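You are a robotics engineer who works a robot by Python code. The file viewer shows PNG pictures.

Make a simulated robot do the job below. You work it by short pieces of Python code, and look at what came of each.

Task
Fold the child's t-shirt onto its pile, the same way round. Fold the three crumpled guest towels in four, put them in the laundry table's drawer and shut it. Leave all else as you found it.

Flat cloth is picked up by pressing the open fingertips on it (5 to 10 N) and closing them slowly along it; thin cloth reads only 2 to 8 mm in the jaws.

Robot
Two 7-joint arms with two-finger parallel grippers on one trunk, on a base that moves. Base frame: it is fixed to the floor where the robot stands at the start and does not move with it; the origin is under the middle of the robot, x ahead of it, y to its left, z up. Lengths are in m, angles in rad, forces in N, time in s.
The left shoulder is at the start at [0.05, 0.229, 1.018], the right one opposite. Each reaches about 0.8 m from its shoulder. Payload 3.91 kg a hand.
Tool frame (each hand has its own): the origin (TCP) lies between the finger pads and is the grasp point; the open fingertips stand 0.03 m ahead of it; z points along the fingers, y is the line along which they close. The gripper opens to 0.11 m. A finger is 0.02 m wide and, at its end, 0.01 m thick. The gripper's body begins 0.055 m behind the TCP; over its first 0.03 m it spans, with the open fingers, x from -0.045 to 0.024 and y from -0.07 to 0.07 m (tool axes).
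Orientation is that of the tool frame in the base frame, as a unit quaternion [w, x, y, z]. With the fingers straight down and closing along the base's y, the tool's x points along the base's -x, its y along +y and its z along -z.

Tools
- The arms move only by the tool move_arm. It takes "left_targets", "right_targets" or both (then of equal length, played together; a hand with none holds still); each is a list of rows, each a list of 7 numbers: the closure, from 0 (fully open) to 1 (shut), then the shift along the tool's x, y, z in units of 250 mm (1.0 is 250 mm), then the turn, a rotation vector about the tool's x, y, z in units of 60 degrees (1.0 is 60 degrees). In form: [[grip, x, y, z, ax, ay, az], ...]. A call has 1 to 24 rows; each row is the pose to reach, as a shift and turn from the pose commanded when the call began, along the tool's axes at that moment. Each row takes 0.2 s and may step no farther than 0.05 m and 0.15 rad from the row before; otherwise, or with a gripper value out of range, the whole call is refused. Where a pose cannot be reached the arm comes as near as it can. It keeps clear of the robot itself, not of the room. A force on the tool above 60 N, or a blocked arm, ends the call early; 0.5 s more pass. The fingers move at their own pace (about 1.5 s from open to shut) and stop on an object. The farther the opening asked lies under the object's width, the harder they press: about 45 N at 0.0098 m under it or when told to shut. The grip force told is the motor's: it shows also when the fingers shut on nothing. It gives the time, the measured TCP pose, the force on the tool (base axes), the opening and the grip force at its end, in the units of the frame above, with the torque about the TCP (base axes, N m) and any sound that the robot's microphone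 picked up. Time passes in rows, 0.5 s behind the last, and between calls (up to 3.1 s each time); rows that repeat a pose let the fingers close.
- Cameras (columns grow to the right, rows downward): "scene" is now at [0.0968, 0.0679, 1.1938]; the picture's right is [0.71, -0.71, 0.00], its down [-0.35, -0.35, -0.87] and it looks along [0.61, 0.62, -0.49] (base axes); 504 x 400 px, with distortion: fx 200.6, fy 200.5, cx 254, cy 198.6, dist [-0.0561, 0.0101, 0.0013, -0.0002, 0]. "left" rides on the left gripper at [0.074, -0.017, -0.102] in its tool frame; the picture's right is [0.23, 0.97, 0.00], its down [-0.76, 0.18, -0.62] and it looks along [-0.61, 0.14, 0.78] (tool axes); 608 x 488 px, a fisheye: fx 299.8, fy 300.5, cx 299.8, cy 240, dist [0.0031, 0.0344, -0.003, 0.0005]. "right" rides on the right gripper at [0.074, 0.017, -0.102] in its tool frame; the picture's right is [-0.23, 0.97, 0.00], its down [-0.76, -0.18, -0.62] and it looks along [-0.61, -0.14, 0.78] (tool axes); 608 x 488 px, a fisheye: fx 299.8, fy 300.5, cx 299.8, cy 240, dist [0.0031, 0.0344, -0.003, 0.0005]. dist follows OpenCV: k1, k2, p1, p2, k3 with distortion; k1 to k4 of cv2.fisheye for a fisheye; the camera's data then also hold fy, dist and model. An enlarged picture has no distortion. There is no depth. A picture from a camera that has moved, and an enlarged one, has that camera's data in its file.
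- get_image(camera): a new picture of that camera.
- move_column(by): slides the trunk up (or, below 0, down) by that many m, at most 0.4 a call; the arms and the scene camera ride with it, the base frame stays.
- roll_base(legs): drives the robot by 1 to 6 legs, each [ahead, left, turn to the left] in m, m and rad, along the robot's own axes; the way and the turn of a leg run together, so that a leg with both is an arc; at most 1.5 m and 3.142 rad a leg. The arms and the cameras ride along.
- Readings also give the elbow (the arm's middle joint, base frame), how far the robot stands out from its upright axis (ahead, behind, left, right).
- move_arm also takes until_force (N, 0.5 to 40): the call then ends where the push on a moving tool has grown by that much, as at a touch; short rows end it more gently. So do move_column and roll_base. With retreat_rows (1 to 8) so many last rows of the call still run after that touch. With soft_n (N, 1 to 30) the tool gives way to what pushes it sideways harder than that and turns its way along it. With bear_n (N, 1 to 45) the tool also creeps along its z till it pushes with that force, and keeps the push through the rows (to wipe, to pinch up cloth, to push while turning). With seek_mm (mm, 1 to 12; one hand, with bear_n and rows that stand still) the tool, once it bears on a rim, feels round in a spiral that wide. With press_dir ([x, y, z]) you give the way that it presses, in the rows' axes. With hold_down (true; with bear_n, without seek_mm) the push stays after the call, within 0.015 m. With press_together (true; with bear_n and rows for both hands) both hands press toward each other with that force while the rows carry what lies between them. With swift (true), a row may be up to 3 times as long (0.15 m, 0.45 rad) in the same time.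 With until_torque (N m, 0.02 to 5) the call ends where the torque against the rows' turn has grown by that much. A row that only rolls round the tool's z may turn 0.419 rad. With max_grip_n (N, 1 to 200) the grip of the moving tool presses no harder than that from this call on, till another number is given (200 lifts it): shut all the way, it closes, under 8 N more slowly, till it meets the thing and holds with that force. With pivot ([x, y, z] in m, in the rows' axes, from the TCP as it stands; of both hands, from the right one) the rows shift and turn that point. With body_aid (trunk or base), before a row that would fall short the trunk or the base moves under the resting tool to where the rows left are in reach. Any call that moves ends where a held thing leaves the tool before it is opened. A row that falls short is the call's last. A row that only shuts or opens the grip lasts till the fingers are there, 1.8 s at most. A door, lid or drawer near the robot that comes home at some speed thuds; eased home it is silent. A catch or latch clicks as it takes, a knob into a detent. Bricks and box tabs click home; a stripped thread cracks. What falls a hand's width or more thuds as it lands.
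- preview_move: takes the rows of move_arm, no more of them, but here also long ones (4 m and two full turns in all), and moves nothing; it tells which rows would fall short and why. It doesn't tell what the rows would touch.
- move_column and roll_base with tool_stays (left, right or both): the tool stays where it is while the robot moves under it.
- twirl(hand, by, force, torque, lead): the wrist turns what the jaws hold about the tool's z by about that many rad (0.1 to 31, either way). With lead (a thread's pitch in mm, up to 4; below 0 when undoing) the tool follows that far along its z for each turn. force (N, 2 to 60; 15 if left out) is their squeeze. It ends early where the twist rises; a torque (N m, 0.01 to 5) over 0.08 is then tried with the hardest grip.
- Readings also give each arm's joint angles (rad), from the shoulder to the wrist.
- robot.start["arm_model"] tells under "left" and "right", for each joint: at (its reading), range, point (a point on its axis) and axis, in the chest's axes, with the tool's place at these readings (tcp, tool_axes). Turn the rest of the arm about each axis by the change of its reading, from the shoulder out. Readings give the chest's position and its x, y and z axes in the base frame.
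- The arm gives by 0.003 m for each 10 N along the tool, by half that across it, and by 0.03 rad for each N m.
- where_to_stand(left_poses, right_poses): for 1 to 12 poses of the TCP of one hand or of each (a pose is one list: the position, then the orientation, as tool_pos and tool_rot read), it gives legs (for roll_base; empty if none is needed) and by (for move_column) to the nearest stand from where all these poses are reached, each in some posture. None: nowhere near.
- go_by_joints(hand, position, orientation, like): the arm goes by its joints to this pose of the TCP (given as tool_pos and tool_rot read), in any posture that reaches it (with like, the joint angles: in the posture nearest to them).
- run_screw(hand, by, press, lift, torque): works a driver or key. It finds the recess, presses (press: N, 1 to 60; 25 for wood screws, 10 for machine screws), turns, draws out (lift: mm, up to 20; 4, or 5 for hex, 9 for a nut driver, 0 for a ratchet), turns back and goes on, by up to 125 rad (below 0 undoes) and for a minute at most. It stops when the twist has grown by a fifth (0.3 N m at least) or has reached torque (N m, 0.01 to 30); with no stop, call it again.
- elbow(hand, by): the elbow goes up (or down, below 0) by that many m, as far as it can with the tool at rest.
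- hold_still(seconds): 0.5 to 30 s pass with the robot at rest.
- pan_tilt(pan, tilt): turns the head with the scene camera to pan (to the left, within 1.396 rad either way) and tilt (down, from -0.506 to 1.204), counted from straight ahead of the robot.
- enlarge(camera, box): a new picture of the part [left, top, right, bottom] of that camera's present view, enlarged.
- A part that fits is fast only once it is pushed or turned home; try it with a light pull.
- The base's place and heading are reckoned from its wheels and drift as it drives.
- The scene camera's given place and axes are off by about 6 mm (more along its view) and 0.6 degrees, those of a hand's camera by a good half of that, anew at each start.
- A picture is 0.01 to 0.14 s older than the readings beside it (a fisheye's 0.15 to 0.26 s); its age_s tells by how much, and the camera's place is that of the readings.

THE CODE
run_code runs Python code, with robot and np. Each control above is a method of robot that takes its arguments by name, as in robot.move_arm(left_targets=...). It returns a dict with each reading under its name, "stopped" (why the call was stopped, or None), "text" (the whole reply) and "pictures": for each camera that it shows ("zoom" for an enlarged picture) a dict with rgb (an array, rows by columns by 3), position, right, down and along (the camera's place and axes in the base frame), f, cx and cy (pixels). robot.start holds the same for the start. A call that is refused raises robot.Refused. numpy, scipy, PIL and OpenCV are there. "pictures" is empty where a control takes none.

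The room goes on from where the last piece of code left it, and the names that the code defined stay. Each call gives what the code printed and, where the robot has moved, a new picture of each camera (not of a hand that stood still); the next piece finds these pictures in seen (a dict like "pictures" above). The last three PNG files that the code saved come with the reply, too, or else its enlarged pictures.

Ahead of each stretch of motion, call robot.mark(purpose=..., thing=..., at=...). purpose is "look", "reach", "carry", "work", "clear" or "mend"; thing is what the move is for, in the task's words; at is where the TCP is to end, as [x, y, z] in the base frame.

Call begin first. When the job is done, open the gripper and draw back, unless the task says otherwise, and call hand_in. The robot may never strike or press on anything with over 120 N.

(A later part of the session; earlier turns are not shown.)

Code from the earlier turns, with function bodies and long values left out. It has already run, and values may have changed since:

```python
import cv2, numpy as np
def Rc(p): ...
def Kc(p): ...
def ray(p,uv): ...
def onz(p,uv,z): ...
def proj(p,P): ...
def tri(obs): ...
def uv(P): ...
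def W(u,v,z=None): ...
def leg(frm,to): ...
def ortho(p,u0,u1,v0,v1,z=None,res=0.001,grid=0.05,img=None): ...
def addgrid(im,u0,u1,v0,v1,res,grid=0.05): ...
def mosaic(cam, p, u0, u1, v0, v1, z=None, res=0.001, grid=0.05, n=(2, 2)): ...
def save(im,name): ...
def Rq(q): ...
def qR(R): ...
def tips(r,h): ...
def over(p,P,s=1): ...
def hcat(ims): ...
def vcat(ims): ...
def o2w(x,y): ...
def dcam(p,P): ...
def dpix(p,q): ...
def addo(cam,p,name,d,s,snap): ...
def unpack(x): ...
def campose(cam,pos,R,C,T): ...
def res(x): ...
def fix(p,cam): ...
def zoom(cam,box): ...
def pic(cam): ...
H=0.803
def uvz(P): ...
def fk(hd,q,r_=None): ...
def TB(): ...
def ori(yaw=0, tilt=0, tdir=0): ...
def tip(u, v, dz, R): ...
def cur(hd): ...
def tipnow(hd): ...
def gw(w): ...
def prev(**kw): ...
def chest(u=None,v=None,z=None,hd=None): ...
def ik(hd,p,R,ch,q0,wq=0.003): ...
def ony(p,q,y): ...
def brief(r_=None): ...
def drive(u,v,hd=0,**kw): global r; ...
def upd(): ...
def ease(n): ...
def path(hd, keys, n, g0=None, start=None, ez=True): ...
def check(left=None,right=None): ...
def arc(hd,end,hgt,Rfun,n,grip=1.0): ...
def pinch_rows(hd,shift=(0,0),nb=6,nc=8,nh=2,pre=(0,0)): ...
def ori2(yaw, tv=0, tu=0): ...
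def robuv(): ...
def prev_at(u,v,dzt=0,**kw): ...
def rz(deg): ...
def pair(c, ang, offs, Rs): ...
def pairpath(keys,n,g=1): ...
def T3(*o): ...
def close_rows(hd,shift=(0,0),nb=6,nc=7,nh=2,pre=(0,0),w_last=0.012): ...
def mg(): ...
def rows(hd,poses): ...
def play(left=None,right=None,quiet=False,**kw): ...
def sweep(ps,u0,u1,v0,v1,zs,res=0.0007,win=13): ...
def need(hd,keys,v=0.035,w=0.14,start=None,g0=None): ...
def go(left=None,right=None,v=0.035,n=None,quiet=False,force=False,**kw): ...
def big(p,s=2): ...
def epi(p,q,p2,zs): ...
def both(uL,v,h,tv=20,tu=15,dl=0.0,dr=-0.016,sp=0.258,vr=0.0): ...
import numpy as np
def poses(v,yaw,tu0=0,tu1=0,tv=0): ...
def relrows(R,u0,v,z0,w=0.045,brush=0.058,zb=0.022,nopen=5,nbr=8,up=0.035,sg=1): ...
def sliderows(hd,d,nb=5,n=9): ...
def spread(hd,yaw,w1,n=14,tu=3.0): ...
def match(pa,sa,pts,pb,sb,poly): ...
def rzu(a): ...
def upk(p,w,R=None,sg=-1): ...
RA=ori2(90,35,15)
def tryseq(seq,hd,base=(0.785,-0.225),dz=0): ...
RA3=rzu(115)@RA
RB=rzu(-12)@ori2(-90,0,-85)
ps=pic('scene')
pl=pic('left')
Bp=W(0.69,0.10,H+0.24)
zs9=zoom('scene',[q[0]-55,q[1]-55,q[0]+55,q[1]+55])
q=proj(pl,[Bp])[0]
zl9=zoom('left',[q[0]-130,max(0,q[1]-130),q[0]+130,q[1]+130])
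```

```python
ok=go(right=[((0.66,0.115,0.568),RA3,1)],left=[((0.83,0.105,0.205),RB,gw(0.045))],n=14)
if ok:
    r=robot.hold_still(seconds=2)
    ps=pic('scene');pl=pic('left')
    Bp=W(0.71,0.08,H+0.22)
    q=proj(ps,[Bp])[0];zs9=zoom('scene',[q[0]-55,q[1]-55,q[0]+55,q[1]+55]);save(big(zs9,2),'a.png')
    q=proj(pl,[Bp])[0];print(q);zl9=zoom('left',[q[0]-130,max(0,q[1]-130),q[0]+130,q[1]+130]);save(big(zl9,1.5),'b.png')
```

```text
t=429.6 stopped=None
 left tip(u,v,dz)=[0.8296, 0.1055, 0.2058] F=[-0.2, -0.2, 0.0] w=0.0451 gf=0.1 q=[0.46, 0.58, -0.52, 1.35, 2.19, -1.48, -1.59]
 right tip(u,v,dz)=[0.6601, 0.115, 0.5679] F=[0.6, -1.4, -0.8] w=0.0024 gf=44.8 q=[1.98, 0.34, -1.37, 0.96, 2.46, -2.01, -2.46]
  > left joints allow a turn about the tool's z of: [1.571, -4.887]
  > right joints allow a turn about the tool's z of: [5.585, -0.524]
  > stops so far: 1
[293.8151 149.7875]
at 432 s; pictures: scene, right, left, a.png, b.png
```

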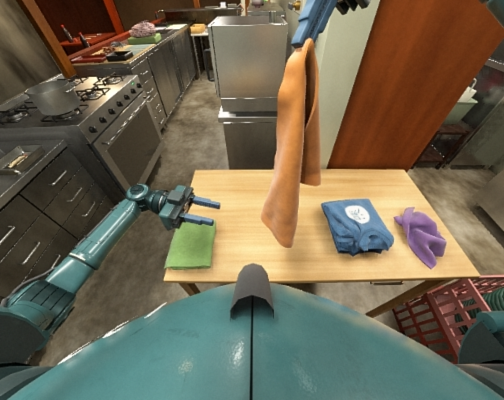

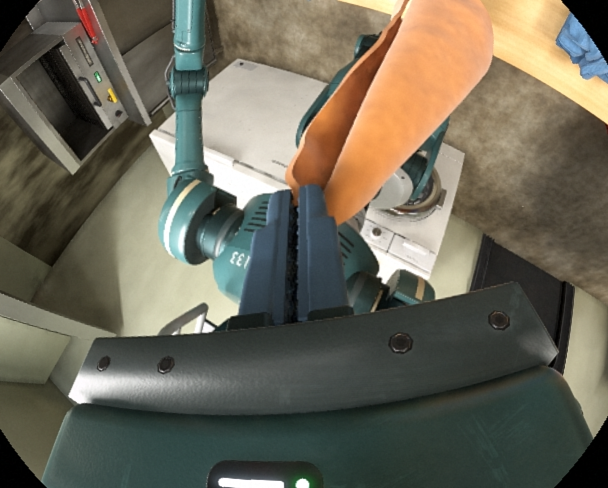

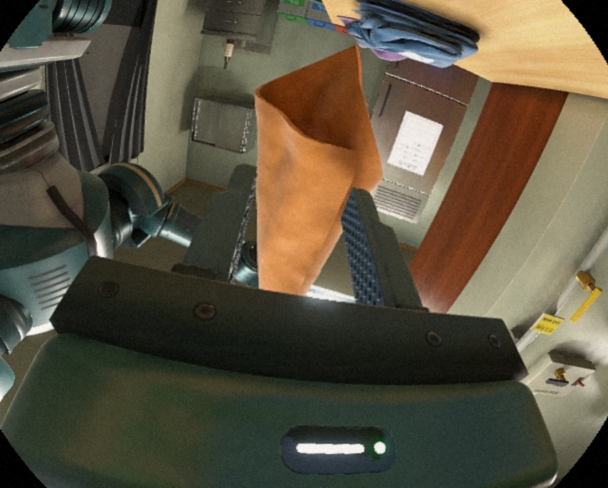

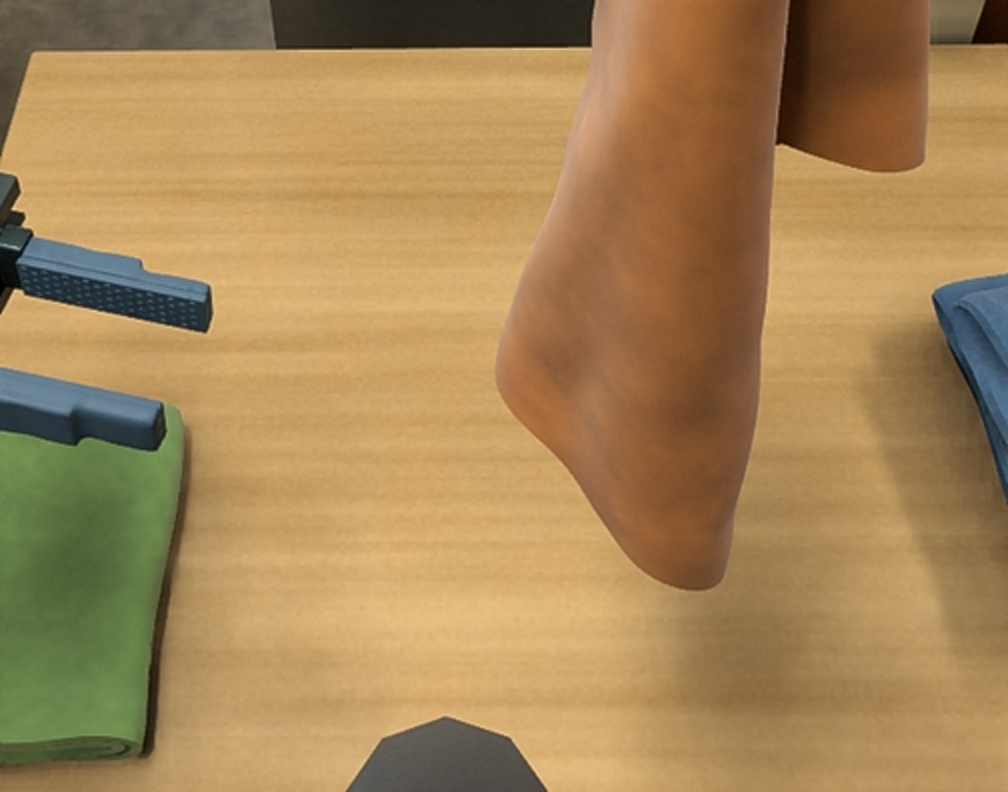

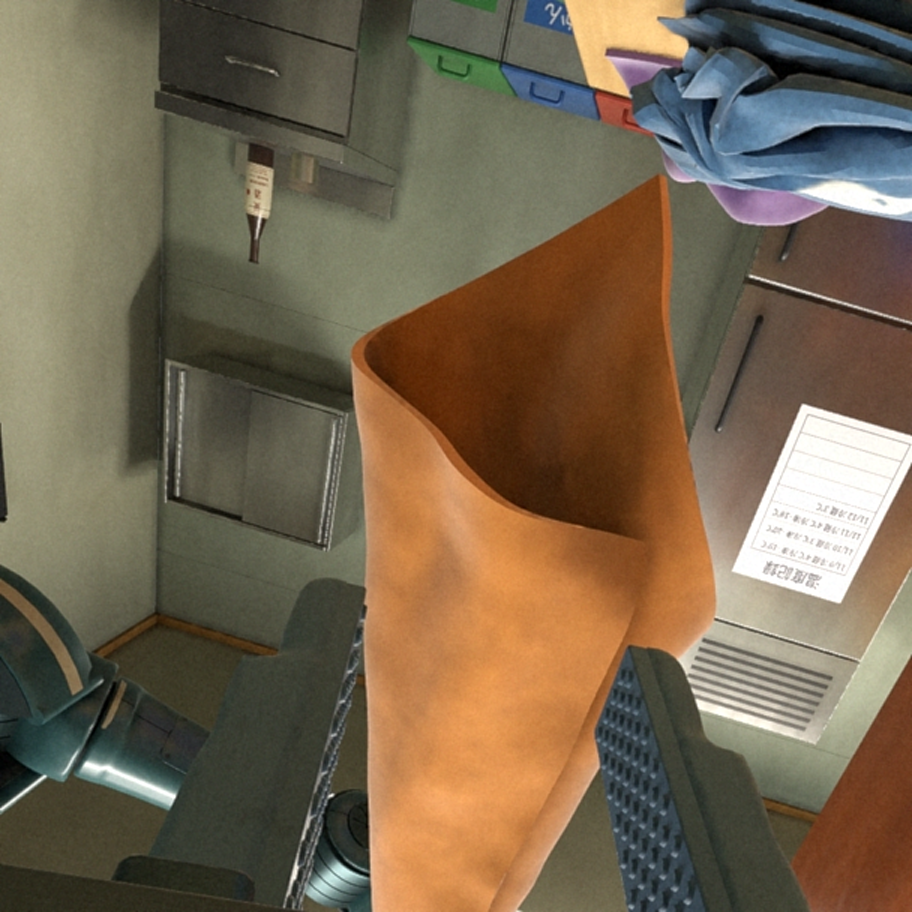

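```python
X=match(zl9,1.5,[(360,365),(420,418),(460,465),(505,500),(550,518),(600,532),(645,545)],zs9,2,[(515,320),(500,355),(496,385),(520,420),(565,462),(620,550),(660,582),(700,590),(722,580)])
def along(p,px,s,dists):
    P1=uvz(p['position'])[0];rr=ray(p,np.array([px])/s)[0];out=[]
    for d in dists:
        x=uvz(p['position']+rr*d)[0];x[2]-=H;out.append(x)
    return np.array(out)
At=tipnow('right')
for x in along(zl9,(645,545),1.5,np.arange(0.22,0.34,0.015)): print(np.round(x,3),round(np.linalg.norm(x-At),3))
for x in X: print(round(np.linalg.norm(x-At),3))
pr=pic('right');zr9=zoom('right',[300,0,500,200]);im=big(zr9,1.5)
for x in along(zl9,(645,545),1.5,np.arange(0.22,0.34,0.015)):
    p_=proj(zr9,[W(x[0],x[1],H+x[2])])[0]*1.5;cv2.circle(im,(int(p_[0]),int(p_[1])),3,(0,0,255),1)
save(im,'a.png')
```

```text
(360, 365) [700. 590.] [0.6461 0.0195 0.1891] [0.0007 0.0007]
(420, 418) [590. 501.] [0.6814 0.0523 0.1945] [0.0002 0.0002]
(460, 465) [548. 446.] [0.6954 0.0708 0.2022] [0.0001 0.0001]
(505, 500) [507. 401.] [0.7095 0.0889 0.2053] [0. 0.]
(550, 518) [498. 366.] [0.712  0.1038 0.206 ] [0. 0.]
(600, 532) [510. 331.] [0.7071 0.1197 0.207 ] [0. 0.]
(645, 545) [515. 320.] [0.7056 0.1313 0.2049] [0.0037 0.0037]
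[0.751 0.131 0.196] 0.383
[0.736 0.132 0.2  ] 0.376
[0.722 0.133 0.203] 0.37
[0.707 0.134 0.207] 0.365
[0.693 0.135 0.21 ] 0.36
[0.678 0.136 0.214] 0.355
[0.664 0.137 0.217] 0.351
[0.649 0.138 0.221] 0.348
[0.635 0.139 0.224] 0.346
0.391
0.379
0.37
0.367
0.366
0.364
0.366
at 433 s; pictures: a.png
```

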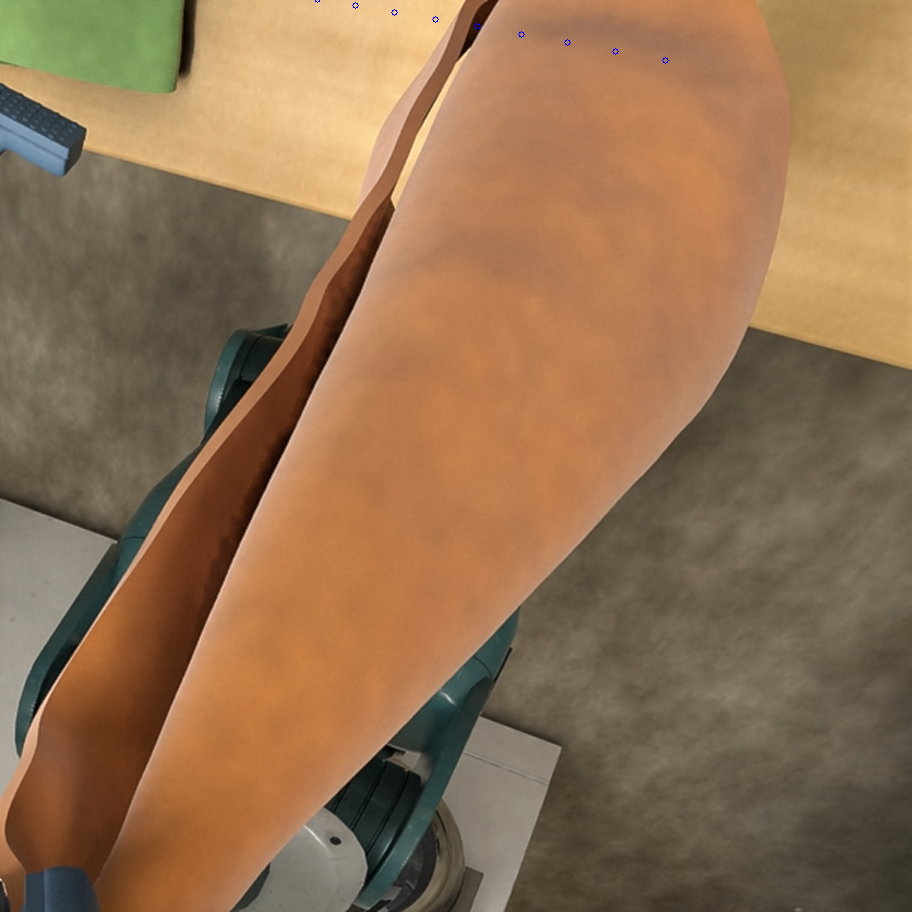

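```python
RD=rzu(-15)@ori2(0,0,-130)
print(TB().T@RD)
gD=gw(0.042)
ks=[((0.742,0.135,0.222),RD,gD)]
print(robot.preview_move(left_targets=rows('left',path('left',ks,14)+[(tip(0.69,0.123,0.222,RD),RD,gD)]))['text'])
robot.mark(purpose='reach',thing='orange guest towel',at=list(tip(0.69,0.123,0.222,RD)))
ok=go(left=ks,n=14)
if ok:
    ps=pic('scene');pl=pic('left')
    Bp=W(0.70,0.125,H+0.215)
    q=proj(ps,[Bp])[0];zs10=zoom('scene',[q[0]-35,q[1]-35,q[0]+35,q[1]+35]);save(big(zs10,2),'a.png')
    q=proj(pl,[Bp])[0];print(q);zl10=zoom('left',[q[0]-110,max(0,q[1]-110),q[0]+110,q[1]+110]);save(big(zl10,1.5),'b.png')
    print(r['left_elbow'][2]-H)
```

```text
[[-0.9659 -0.1664 -0.1983]
 [ 0.2588 -0.6209 -0.7399]
 [ 0.     -0.766   0.6428]]
every row is in reach
t=436.5 stopped=None
 left tip(u,v,dz)=[0.7418, 0.1344, 0.2222] F=[0.1, -0.1, -0.1] w=0.0423 gf=0.0 q=[0.66, 0.02, -0.5, 0.45, 2.56, -1.92, -0.38]
 right tip(u,v,dz)=[0.6603, 0.1151, 0.5681] F=[0.3, -1.2, -0.6] w=0.0024 gf=44.7 q=[1.98, 0.34, -1.37, 0.96, 2.45, -2.01, -2.46]
  > left joints allow a turn about the tool's z of: [2.618, -3.316]
  > stops so far: 1
[353.6289 182.8117]
0.2409
at 437 s; pictures: scene, left, a.png, b.png
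```

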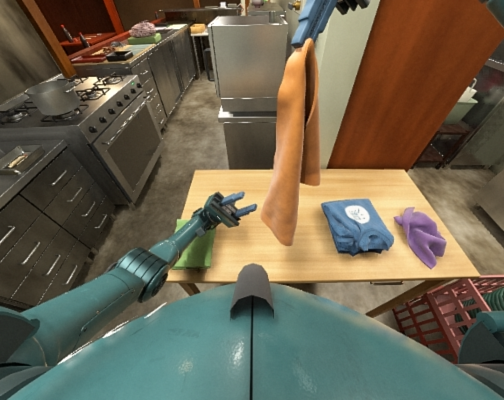

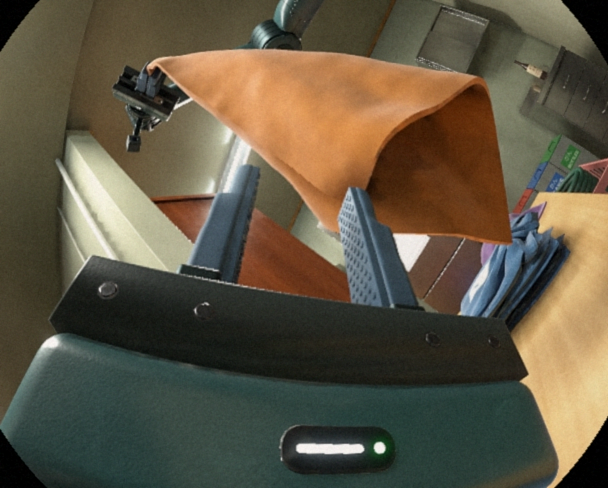

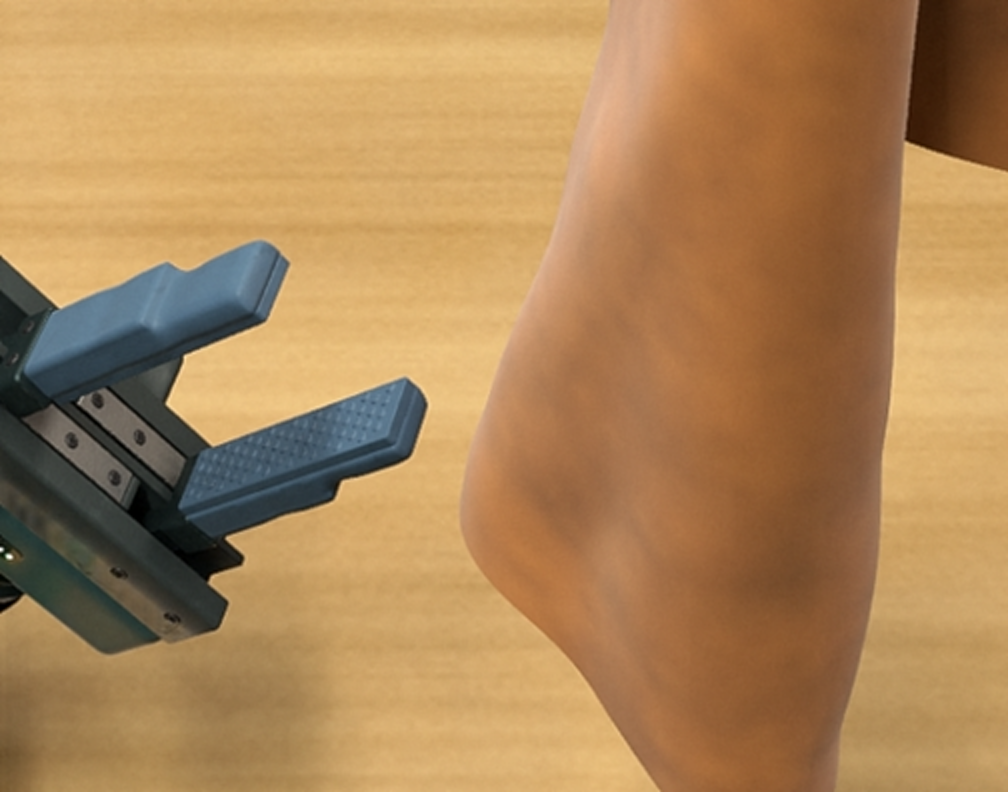

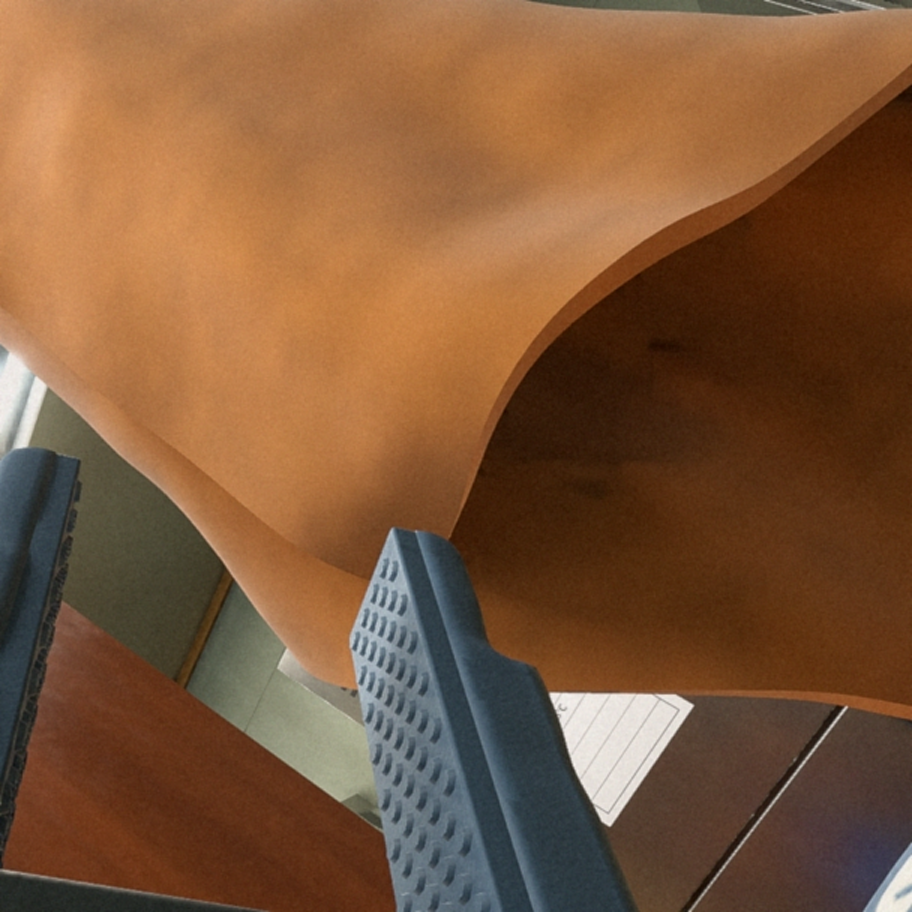

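```python
T3((zl10,(425,596),1.5),(zl9,(645,545),1.5))
X=match(zl10,1.5,[(640,245),(560,310),(505,385),(480,450),(460,515)],zs10,2,[(500,380),(475,440),(463,490),(462,530),(485,580),(530,620),(575,665)])
X=match(zl10,1.5,[(560,310),(505,385),(480,450),(460,515)],zl9,1.5,[(420,418),(460,465),(505,500),(550,518),(600,532),(645,545)])
X=match(zl10,1.5,[(350,570),(290,540),(220,485)],zl9,1.5,[(645,545),(636,600),(620,650),(590,710)])
```

```text
[0.6973 0.1355 0.2077] [0.0017 0.0017]
(640, 245) [519. 610.] [0.6999 0.0754 0.2014] [0.0001 0.0001]
(560, 310) [475. 559.] [0.7094 0.0877 0.2044] [0.0001 0.0001]
(505, 385) [462. 513.] [0.712  0.0998 0.2057] [0. 0.]
(480, 450) [465. 483.] [0.7112 0.1095 0.2047] [0. 0.]
(460, 515) [472. 452.] [0.709  0.1196 0.2035] [0. 0.]
(560, 310) [503. 499.] [0.7024 0.0875 0.2067] [0.0001 0.0001]
(505, 385) [538. 513.] [0.7124 0.0998 0.2056] [0. 0.]
(480, 450) [572. 524.] [0.6984 0.1107 0.2092] [0.0001 0.0001]
(460, 515) [612. 536.] [0.6765 0.1247 0.2143] [0.0001 0.0001]
(350, 570) [640. 575.] [0.711  0.1355 0.2152] [0. 0.]
(290, 540) [631. 616.] [0.7073 0.1374 0.2293] [0.0001 0.0001]
(220, 485) [612. 667.] [0.6995 0.1376 0.2512] [0.0001 0.0001]
at 437 s; pictures: none, as the robot has not moved
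```

```python
w=0.046;M=np.array([0.686,0.120,0.215])
A=path('left',[((0.725,0.130,0.208),RD,gw(w)),((0.692,0.121,0.209),RD,gw(w)),(M,RD,gw(w))],8)
up=np.array([0.62,0.166,0.766])
for i in range(6):
    f=(i+1)/6;ww=w*(1-f)+0.004*f;A.append((tip(*(M+up*0.8*(w-ww)/2),RD),RD,gw(ww)))
A+=[(A[-1][0],RD,1.0)]*4
check(A,None);play(A,None,max_grip_n=mg())
ps=pic('scene');pl=pic('left')
q=proj(ps,[Bp])[0];zs11=zoom('scene',[q[0]-35,q[1]-35,q[0]+35,q[1]+35]);save(big(zs11,1.5),'a.png')
zl11=zoom('left',[200,80,400,280]);save(big(zl11,1.3),'b.png')
```

```text
every row is in reach
t=440.8 stopped=None
 left tip(u,v,dz)=[0.6965, 0.1225, 0.2272] F=[0.2, 0.2, -0.3] w=0.0038 gf=45.0 q=[0.59, -0.02, -0.5, 0.58, 2.51, -1.8, -0.36]
 right tip(u,v,dz)=[0.66, 0.1151, 0.5681] F=[0.4, -1.1, -0.5] w=0.0024 gf=45.6 q=[1.98, 0.34, -1.37, 0.96, 2.45, -2.01, -2.46]
  > left joints allow a turn about the tool's z of: [2.618, -3.491]
  > stops so far: 1
at 441 s; pictures: scene, left, a.png, b.png
```

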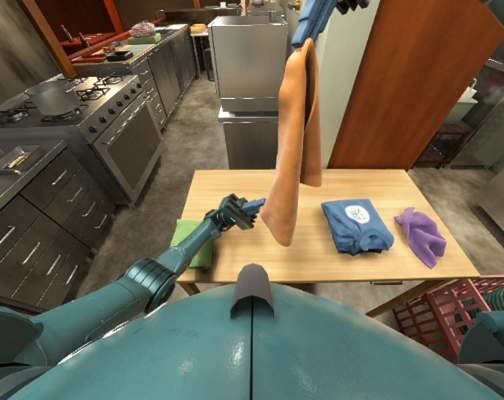

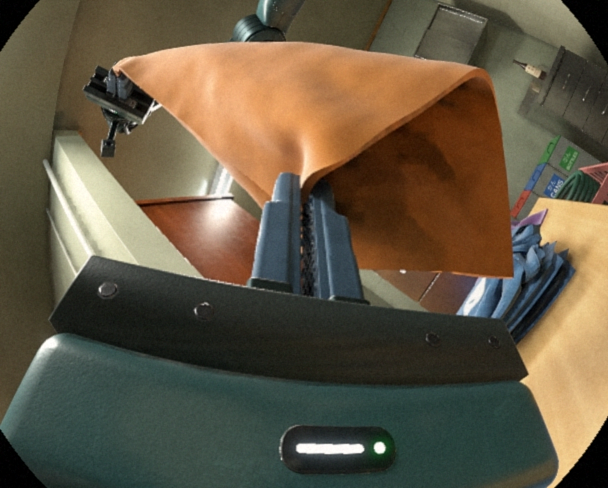

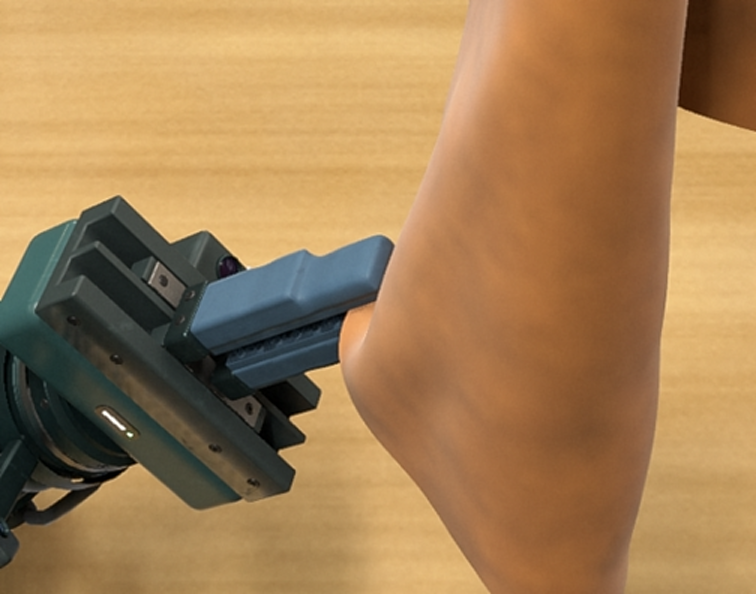

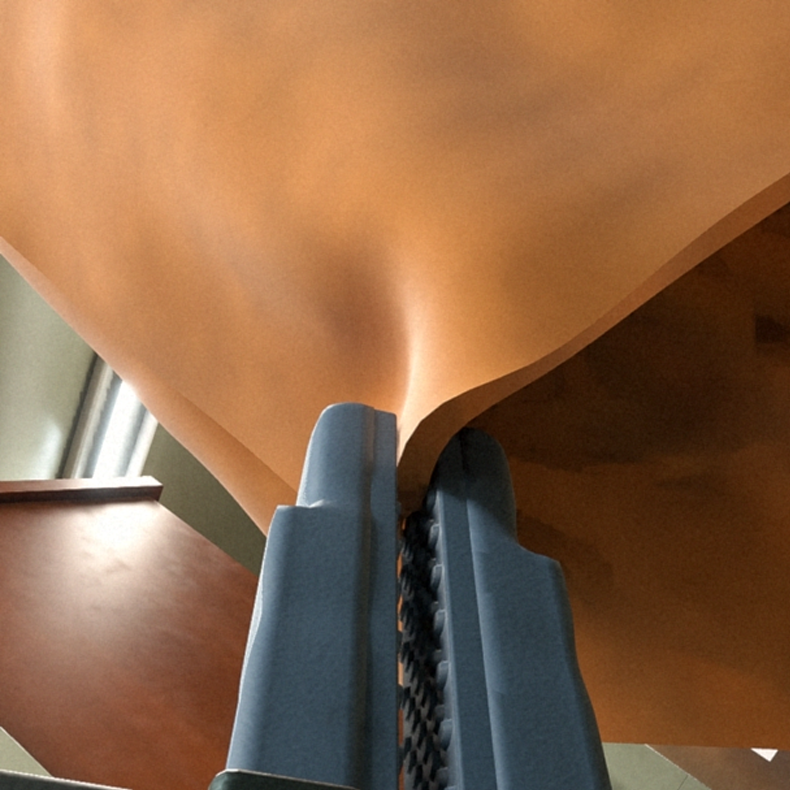

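```python
RLo=ori2(-90,20,-35);RRo=ori2(238,20,8)
robot.mark(purpose='work',thing='orange guest towel',at=list(tip(0.96,0.28,0.36,RLo)))
Lk=[((0.80,0.13,0.29),ori2(-45,5,-90),1),((0.90,0.18,0.36),RLo,1)]
Rk=[((0.62,0.13,0.49),ori2(222,0,25),1),((0.568,0.18,0.36),RRo,1)]
n=20;A=path('left',Lk,n);B=path('right',Rk,n)
print(np.round([np.linalg.norm((a[0]+0.03*a[1][:,2])-(b[0]+0.03*b[1][:,2])) for a,b in zip(A,B)],3))
ok=go(left=Lk,right=Rk,n=20)
if ok:
    ps=pic('scene');zs12=zoom('scene',[150,90,360,260]);save(big(zs12,2.2),'a.png')
```

```text
[0.338 0.332 0.324 0.316 0.308 0.299 0.291 0.283 0.278 0.274 0.272 0.273
 0.275 0.28  0.287 0.295 0.305 0.314 0.324 0.332]
NOT MOVED part 0 right hand would fall short: row 20, 21, 22, 23 (row 20: joint 7 at its end (1 is at the shoulder); short by 0.004 m and 0.017 rad; another posture of the arm reaches the last pose; with body_aid the robot looks for a place from which the rows are in reach)
at 441 s; pictures: scene
```

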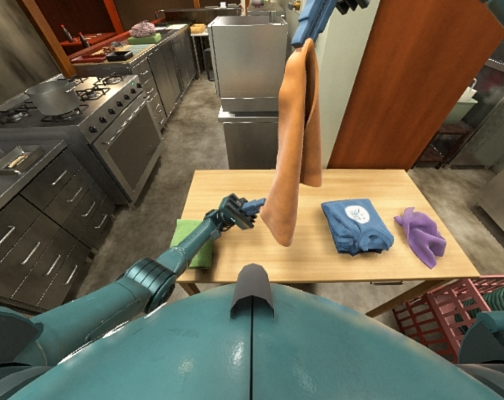

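```python
for yaw in (220,210,200):
    RRo=ori2(yaw,20,8)
    Rk=[((0.62,0.13,0.49),ori2((207+yaw)/2,0,25),1),((0.568,0.18,0.36),RRo,1)]
    B=path('right',Rk,10)
    more=[((0.565,0.19,0.29),RRo),((0.565,0.24,0.2),ori2(yaw,25,8)),((0.565,0.30,0.13),ori2(yaw,30,8)),((0.565,0.36,0.09),ori2(yaw,35,8)),((0.565,0.28,0.08),ori2(yaw,30,8)),((0.565,0.19,0.02),ori2(yaw,20,8))]
    print(yaw,robot.preview_move(right_targets=rows('right',B+[(tip(*k,R),R,1.0) for k,R in more]))['text'])
```

```text
220 every row is in reach
210 every row is in reach
200 every row is in reach
at 442 s; pictures: scene
```

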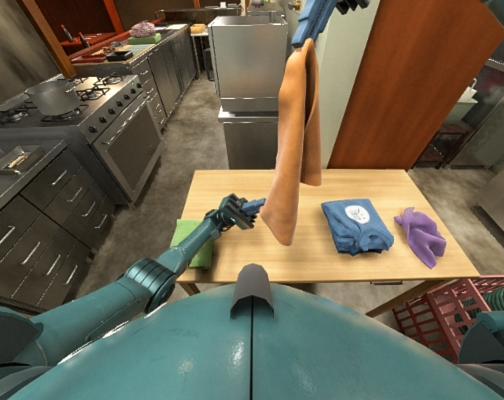

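```python
YR=215;RRo=ori2(YR,20,8)
Rk=[((0.62,0.13,0.49),ori2(211,0,25),1),((0.568,0.18,0.36),RRo,1)]
ok=go(left=Lk,right=Rk,n=20)
if ok:
    drive(0.78,-0.232);brief()
    ps=pic('scene');zs12=zoom('scene',[150,90,360,260]);save(big(zs12,2.2),'a.png')
```

```text
t=447.4 stopped=None
 left tip(u,v,dz)=[0.9005, 0.1786, 0.3602] F=[0.3, -1.7, -0.3] w=0.0032 gf=45.1 q=[0.95, 0.85, -0.56, 1.91, 1.46, -1.48, -0.64]
 right tip(u,v,dz)=[0.5691, 0.1797, 0.3598] F=[-0.9, 0.1, -0.1] w=0.0024 gf=44.8 q=[1.81, 0.81, -1.58, 1.87, 1.53, -1.38, -2.65]
  > left joints allow a turn about the tool's z of: [2.269, -3.665]
  > right joints allow a turn about the tool's z of: [5.585, -0.349]
  > stops so far: 1
robot [[ 0.7764 -0.2295]] -0.0033660838153895534 None
t=448.4 stopped=None
 left tip(u,v,dz)=[0.9557, 0.2739, 0.358] F=[0.6, -0.7, 0.0] w=0.0032 gf=44.6 q=[0.95, 0.85, -0.56, 1.91, 1.46, -1.48, -0.64]
 right tip(u,v,dz)=[0.624, 0.2765, 0.3587] F=[-0.7, 0.8, -0.2] w=0.0024 gf=44.9 q=[1.81, 0.8, -1.58, 1.87, 1.54, -1.39, -2.65]
  > stops so far: 1
at 448 s; pictures: scene, right, left, a.png
```

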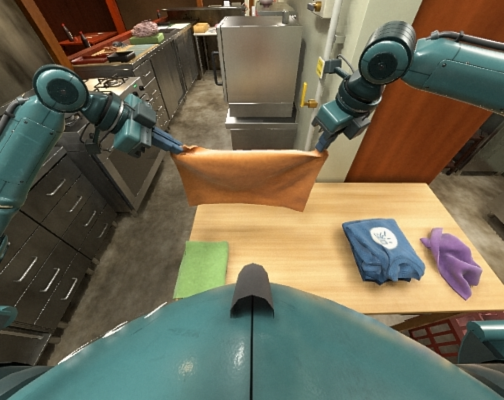

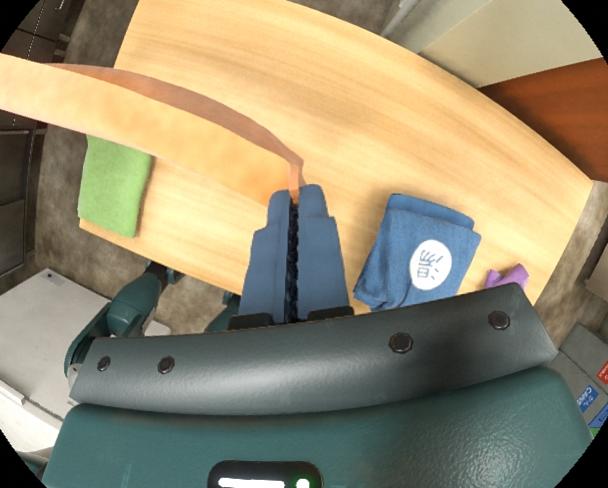

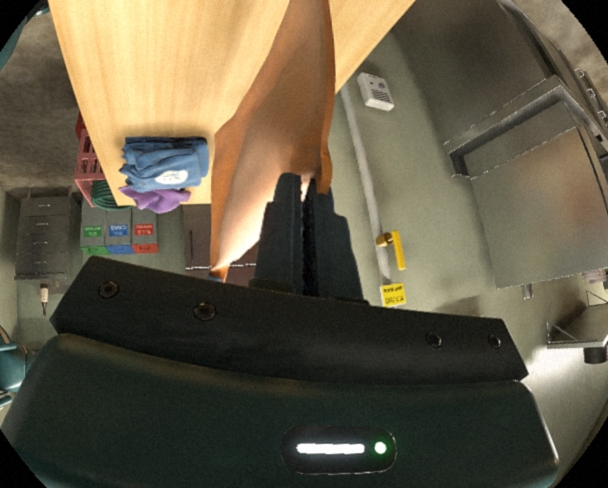

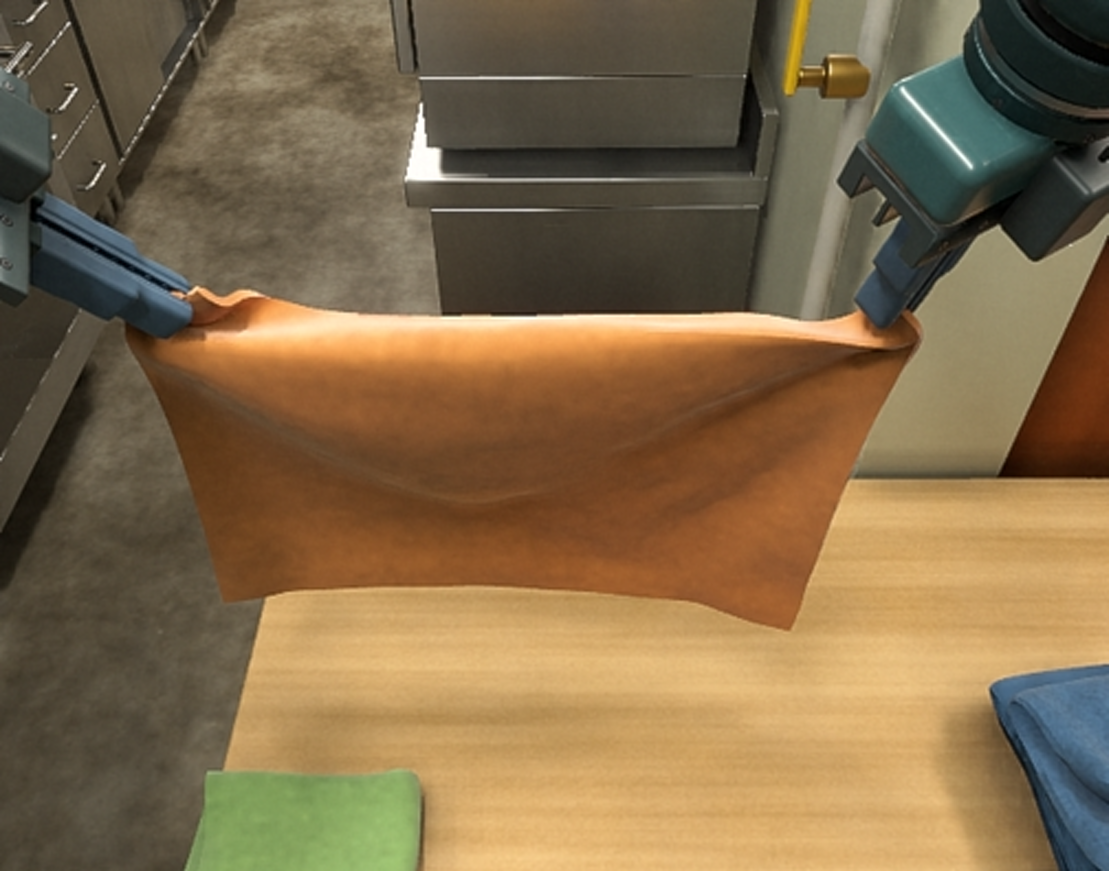

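```python
robot.mark(purpose='work',thing='orange guest towel',at=list(tip(0.96,0.28,0.33,RLo)))
go(left=[((0.962,0.28,0.335),RLo,1)],right=[((0.616,0.28,0.335),RRo,1)],n=5)
r=robot.hold_still(seconds=1.5);print(r['left_wrist_force'],r['right_wrist_force'])
ps=pic('scene');zs12=zoom('scene',[160,120,350,250]);save(big(zs12,2.2),'a.png')
pl=pic('left');pr=pic('right');save(hcat([big(pl,1.3),big(pr,1.3)]),'b.png')
```

```text
t=450.0 stopped=None
 left tip(u,v,dz)=[0.9587, 0.2771, 0.3363] F=[1.6, -3.5, -0.3] w=0.0032 gf=44.5 q=[0.9, 0.86, -0.56, 1.88, 1.44, -1.44, -0.7]
 right tip(u,v,dz)=[0.6159, 0.2775, 0.3369] F=[-1.4, 2.1, 0.1] w=0.0024 gf=45.0 q=[1.76, 0.83, -1.6, 1.88, 1.49, -1.35, -2.65]
  > left joints allow a turn about the tool's z of: [2.269, -3.84]
  > right joints allow a turn about the tool's z of: [5.585, -0.349]
  > stops so far: 1
[1.5, -3.5, -0.3] [-1.5, 2.2, 0.1]
at 452 s; pictures: scene, right, left, a.png, b.png
```

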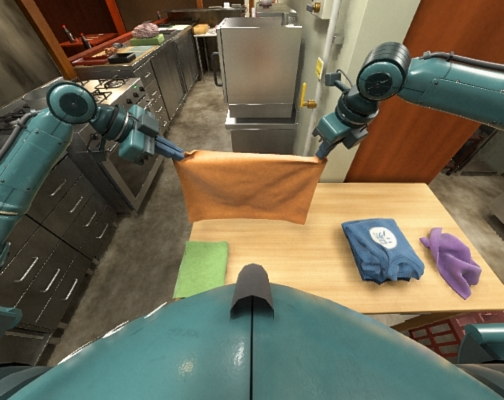

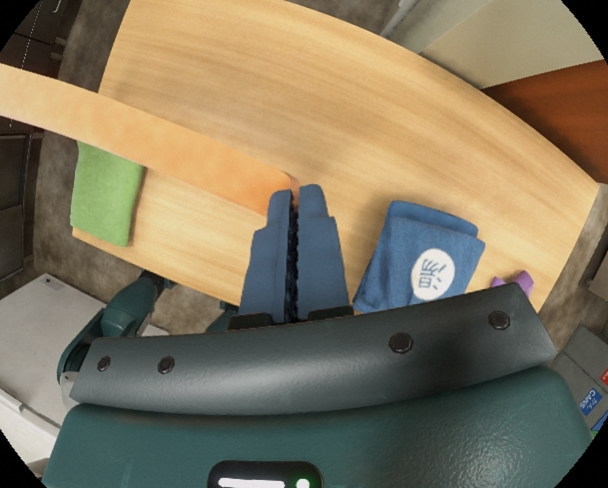

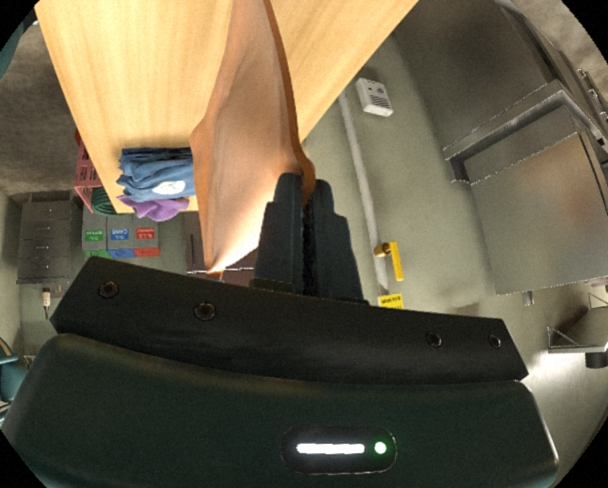

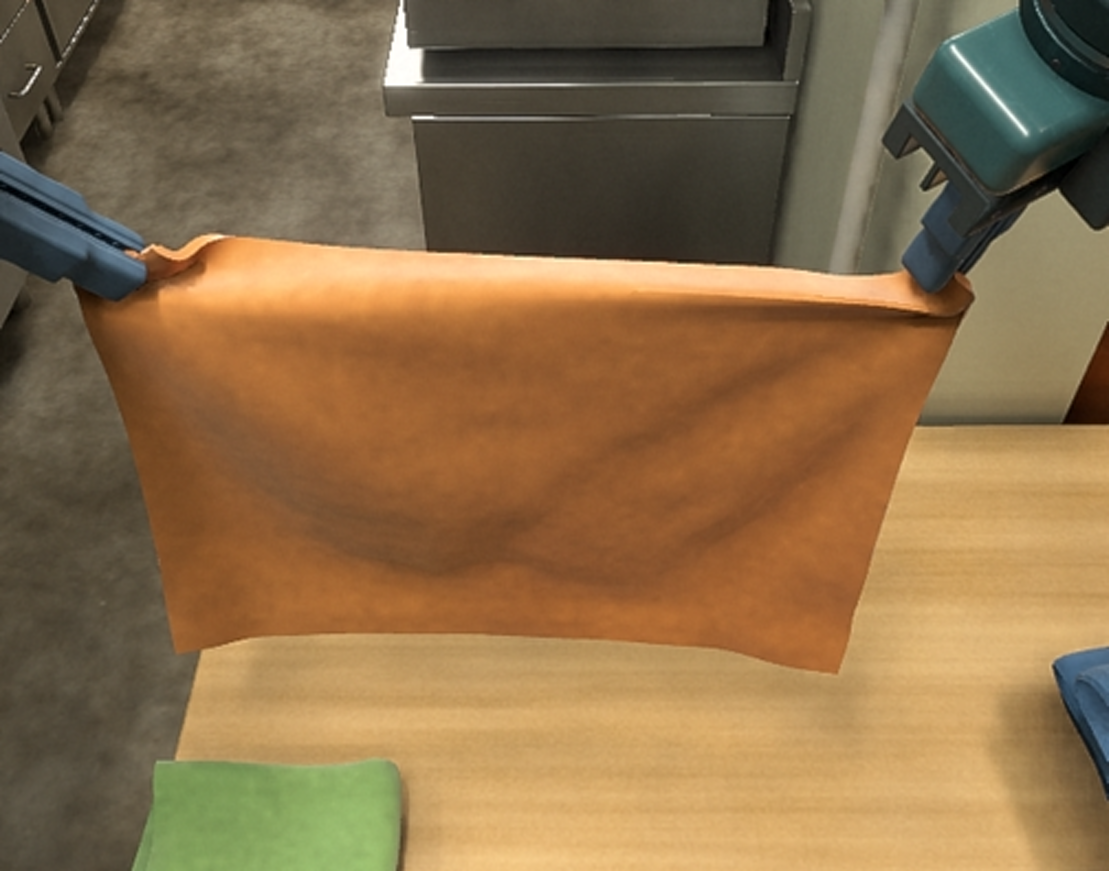

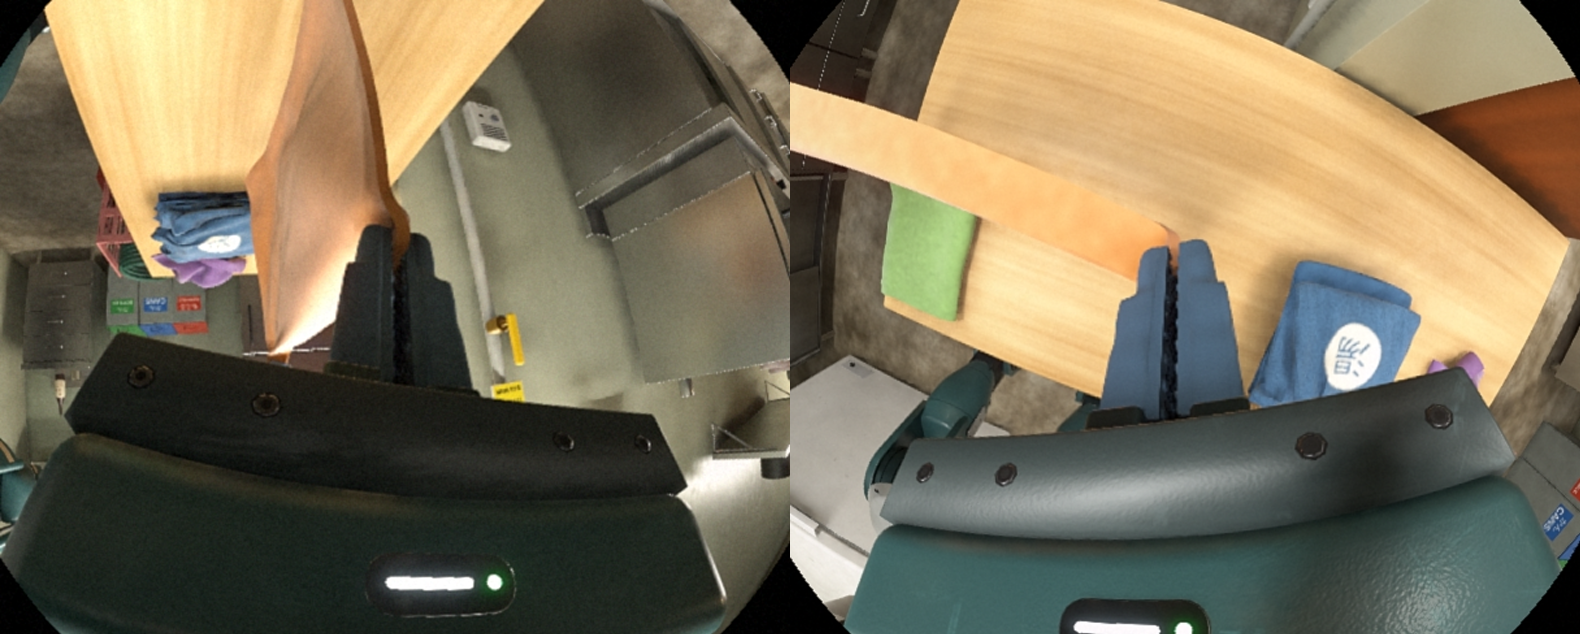

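```python
T3((zs12,(838,672),2.2),(pl,(247,175),1.3))
for x in along(zs12,(176,652),2.2,np.arange(0.72,0.84,0.02)): print(np.round(x,3),round(np.linalg.norm(x-tipnow('left')),3))
for x in along(zs12,(480,634),2.2,np.arange(0.72,0.82,0.02)): print(np.round(x,3))
```

```text
[0.6167 0.2439 0.0758] [0.0008 0.0008]
[1.004 0.269 0.068] 0.272
[1.01  0.28  0.052] 0.288
[1.016 0.291 0.037] 0.305
[1.022 0.301 0.021] 0.322
[1.029 0.312 0.006] 0.34
[ 1.035  0.323 -0.01 ] 0.357
[0.825 0.296 0.045]
[0.826 0.308 0.029]
[0.828 0.319 0.013]
[ 0.829  0.331 -0.004]
[ 0.83   0.343 -0.02 ]
at 452 s; pictures: none, as the robot has not moved
```

```python
def bo(v,h,tv,tl=-35,uL=0.94,sp=0.339,dr=0.0,vr=0.0):
    return ((uL,v,h),ori2(-90,tv,tl),1),((uL-sp,v+vr,h+dr),ori2(YR,tv,8),1)
K=[bo(0.265,0.297,20),bo(0.30,0.247,25),bo(0.385,0.17,35,-30),bo(0.478,0.092,45,-25)]
robot.mark(purpose='work',thing='orange guest towel',at=list(tip(*K[-1][0][0],K[-1][0][1])))
ok=go(left=[k[0] for k in K],right=[k[1] for k in K],n=20)
if ok:
    ps=pic('scene');save(mosaic('scene',ps,0.52,1.05,0.15,0.55,z=H+0.003,res=0.0006),'a.png')
```

```text
t=456.7 stopped=None
 left tip(u,v,dz)=[0.9383, 0.4757, 0.0946] F=[0.7, -1.6, 0.0] w=0.0028 gf=44.3 q=[0.8, 0.36, -0.82, 0.98, 0.79, -0.6, -1.02]
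 right tip(u,v,dz)=[0.5994, 0.4785, 0.0926] F=[-1.8, 0.7, -0.8] w=0.0024 gf=44.6 q=[1.23, 0.44, -1.75, 1.0, 0.74, -0.51, -2.55]
  > left joints allow a turn about the tool's z of: [4.887, -4.538]
  > right joints allow a turn about the tool's z of: [6.283, -1.222]
  > stops so far: 1
at 457 s; pictures: scene, right, left, a.png
```

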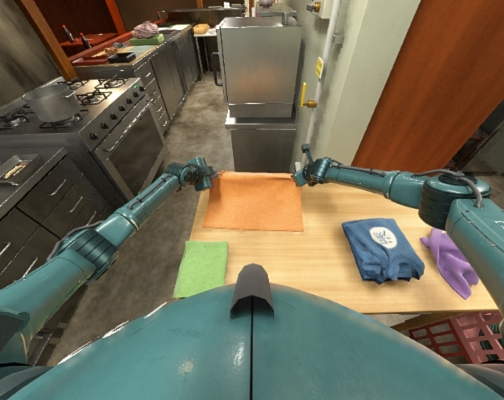

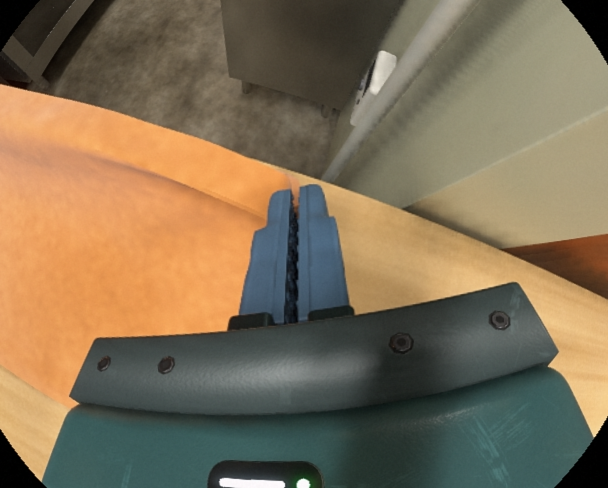

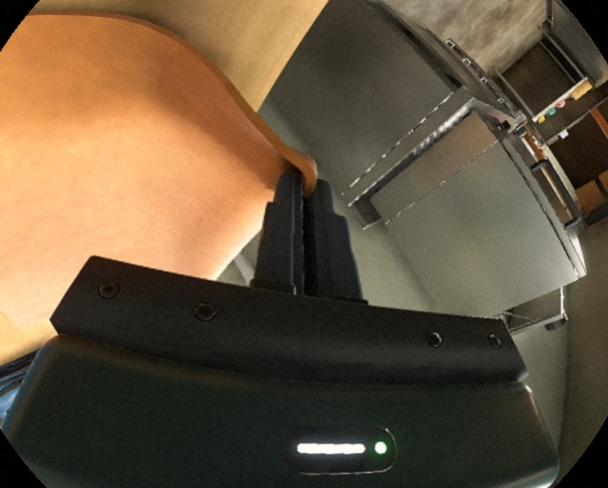

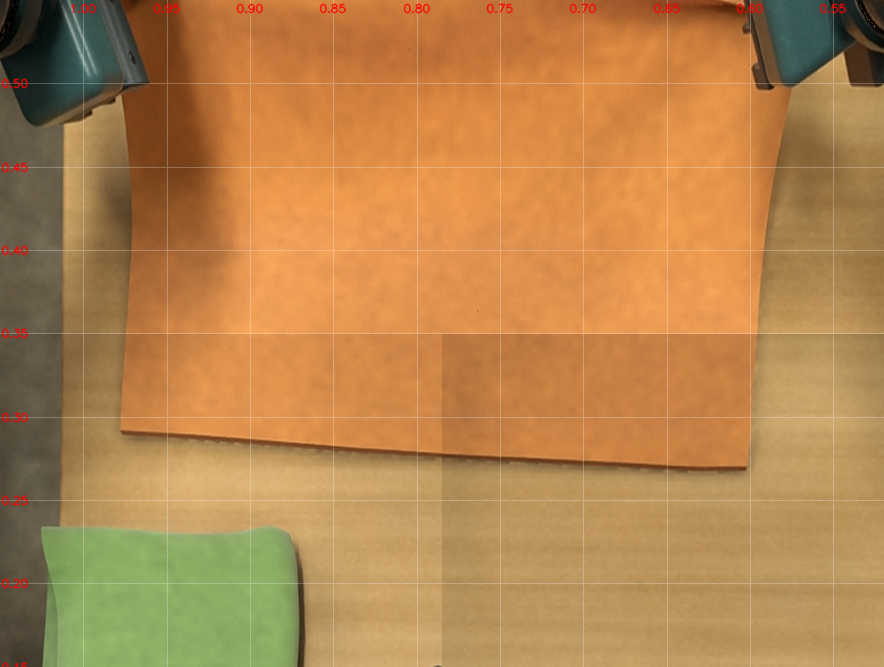

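```python
K=[bo(0.428,0.097,40,-25,0.944,vr=-0.01),bo(0.365,0.063,35,-25,0.948,vr=-0.02),bo(0.312,0.02,30,-25,0.951,vr=-0.023)]
robot.mark(purpose='work',thing='orange guest towel',at=list(tip(*K[-1][0][0],K[-1][0][1])))
ok=go(left=[k[0] for k in K],right=[k[1] for k in K],n=14)
if ok:
    ps=pic('scene');save(mosaic('scene',ps,0.52,1.05,0.2,0.5,z=H+0.005,res=0.0005),'a.png')
    pl=pic('left');pr=pic('right');save(hcat([zoom('left',[160,20,440,300])['rgb'],zoom('right',[160,40,440,320])['rgb']]),'b.png')
```

```text
t=460.2 stopped=None
 left tip(u,v,dz)=[0.9507, 0.3123, 0.0195] F=[0.5, -1.6, 0.9] w=0.0028 gf=44.8 q=[0.47, 0.64, -0.84, 1.49, 0.8, -0.74, -0.88]
 right tip(u,v,dz)=[0.6135, 0.2887, 0.0208] F=[-0.9, 0.5, 0.4] w=0.0024 gf=45.3 q=[1.1, 0.7, -1.8, 1.62, 0.56, -0.79, -2.29]
  > left joints allow a turn about the tool's z of: [4.363, -3.316]
  > right joints allow a turn about the tool's z of: [5.411, -1.396]
  > stops so far: 1
at 460 s; pictures: scene, right, left, a.png, b.png
```

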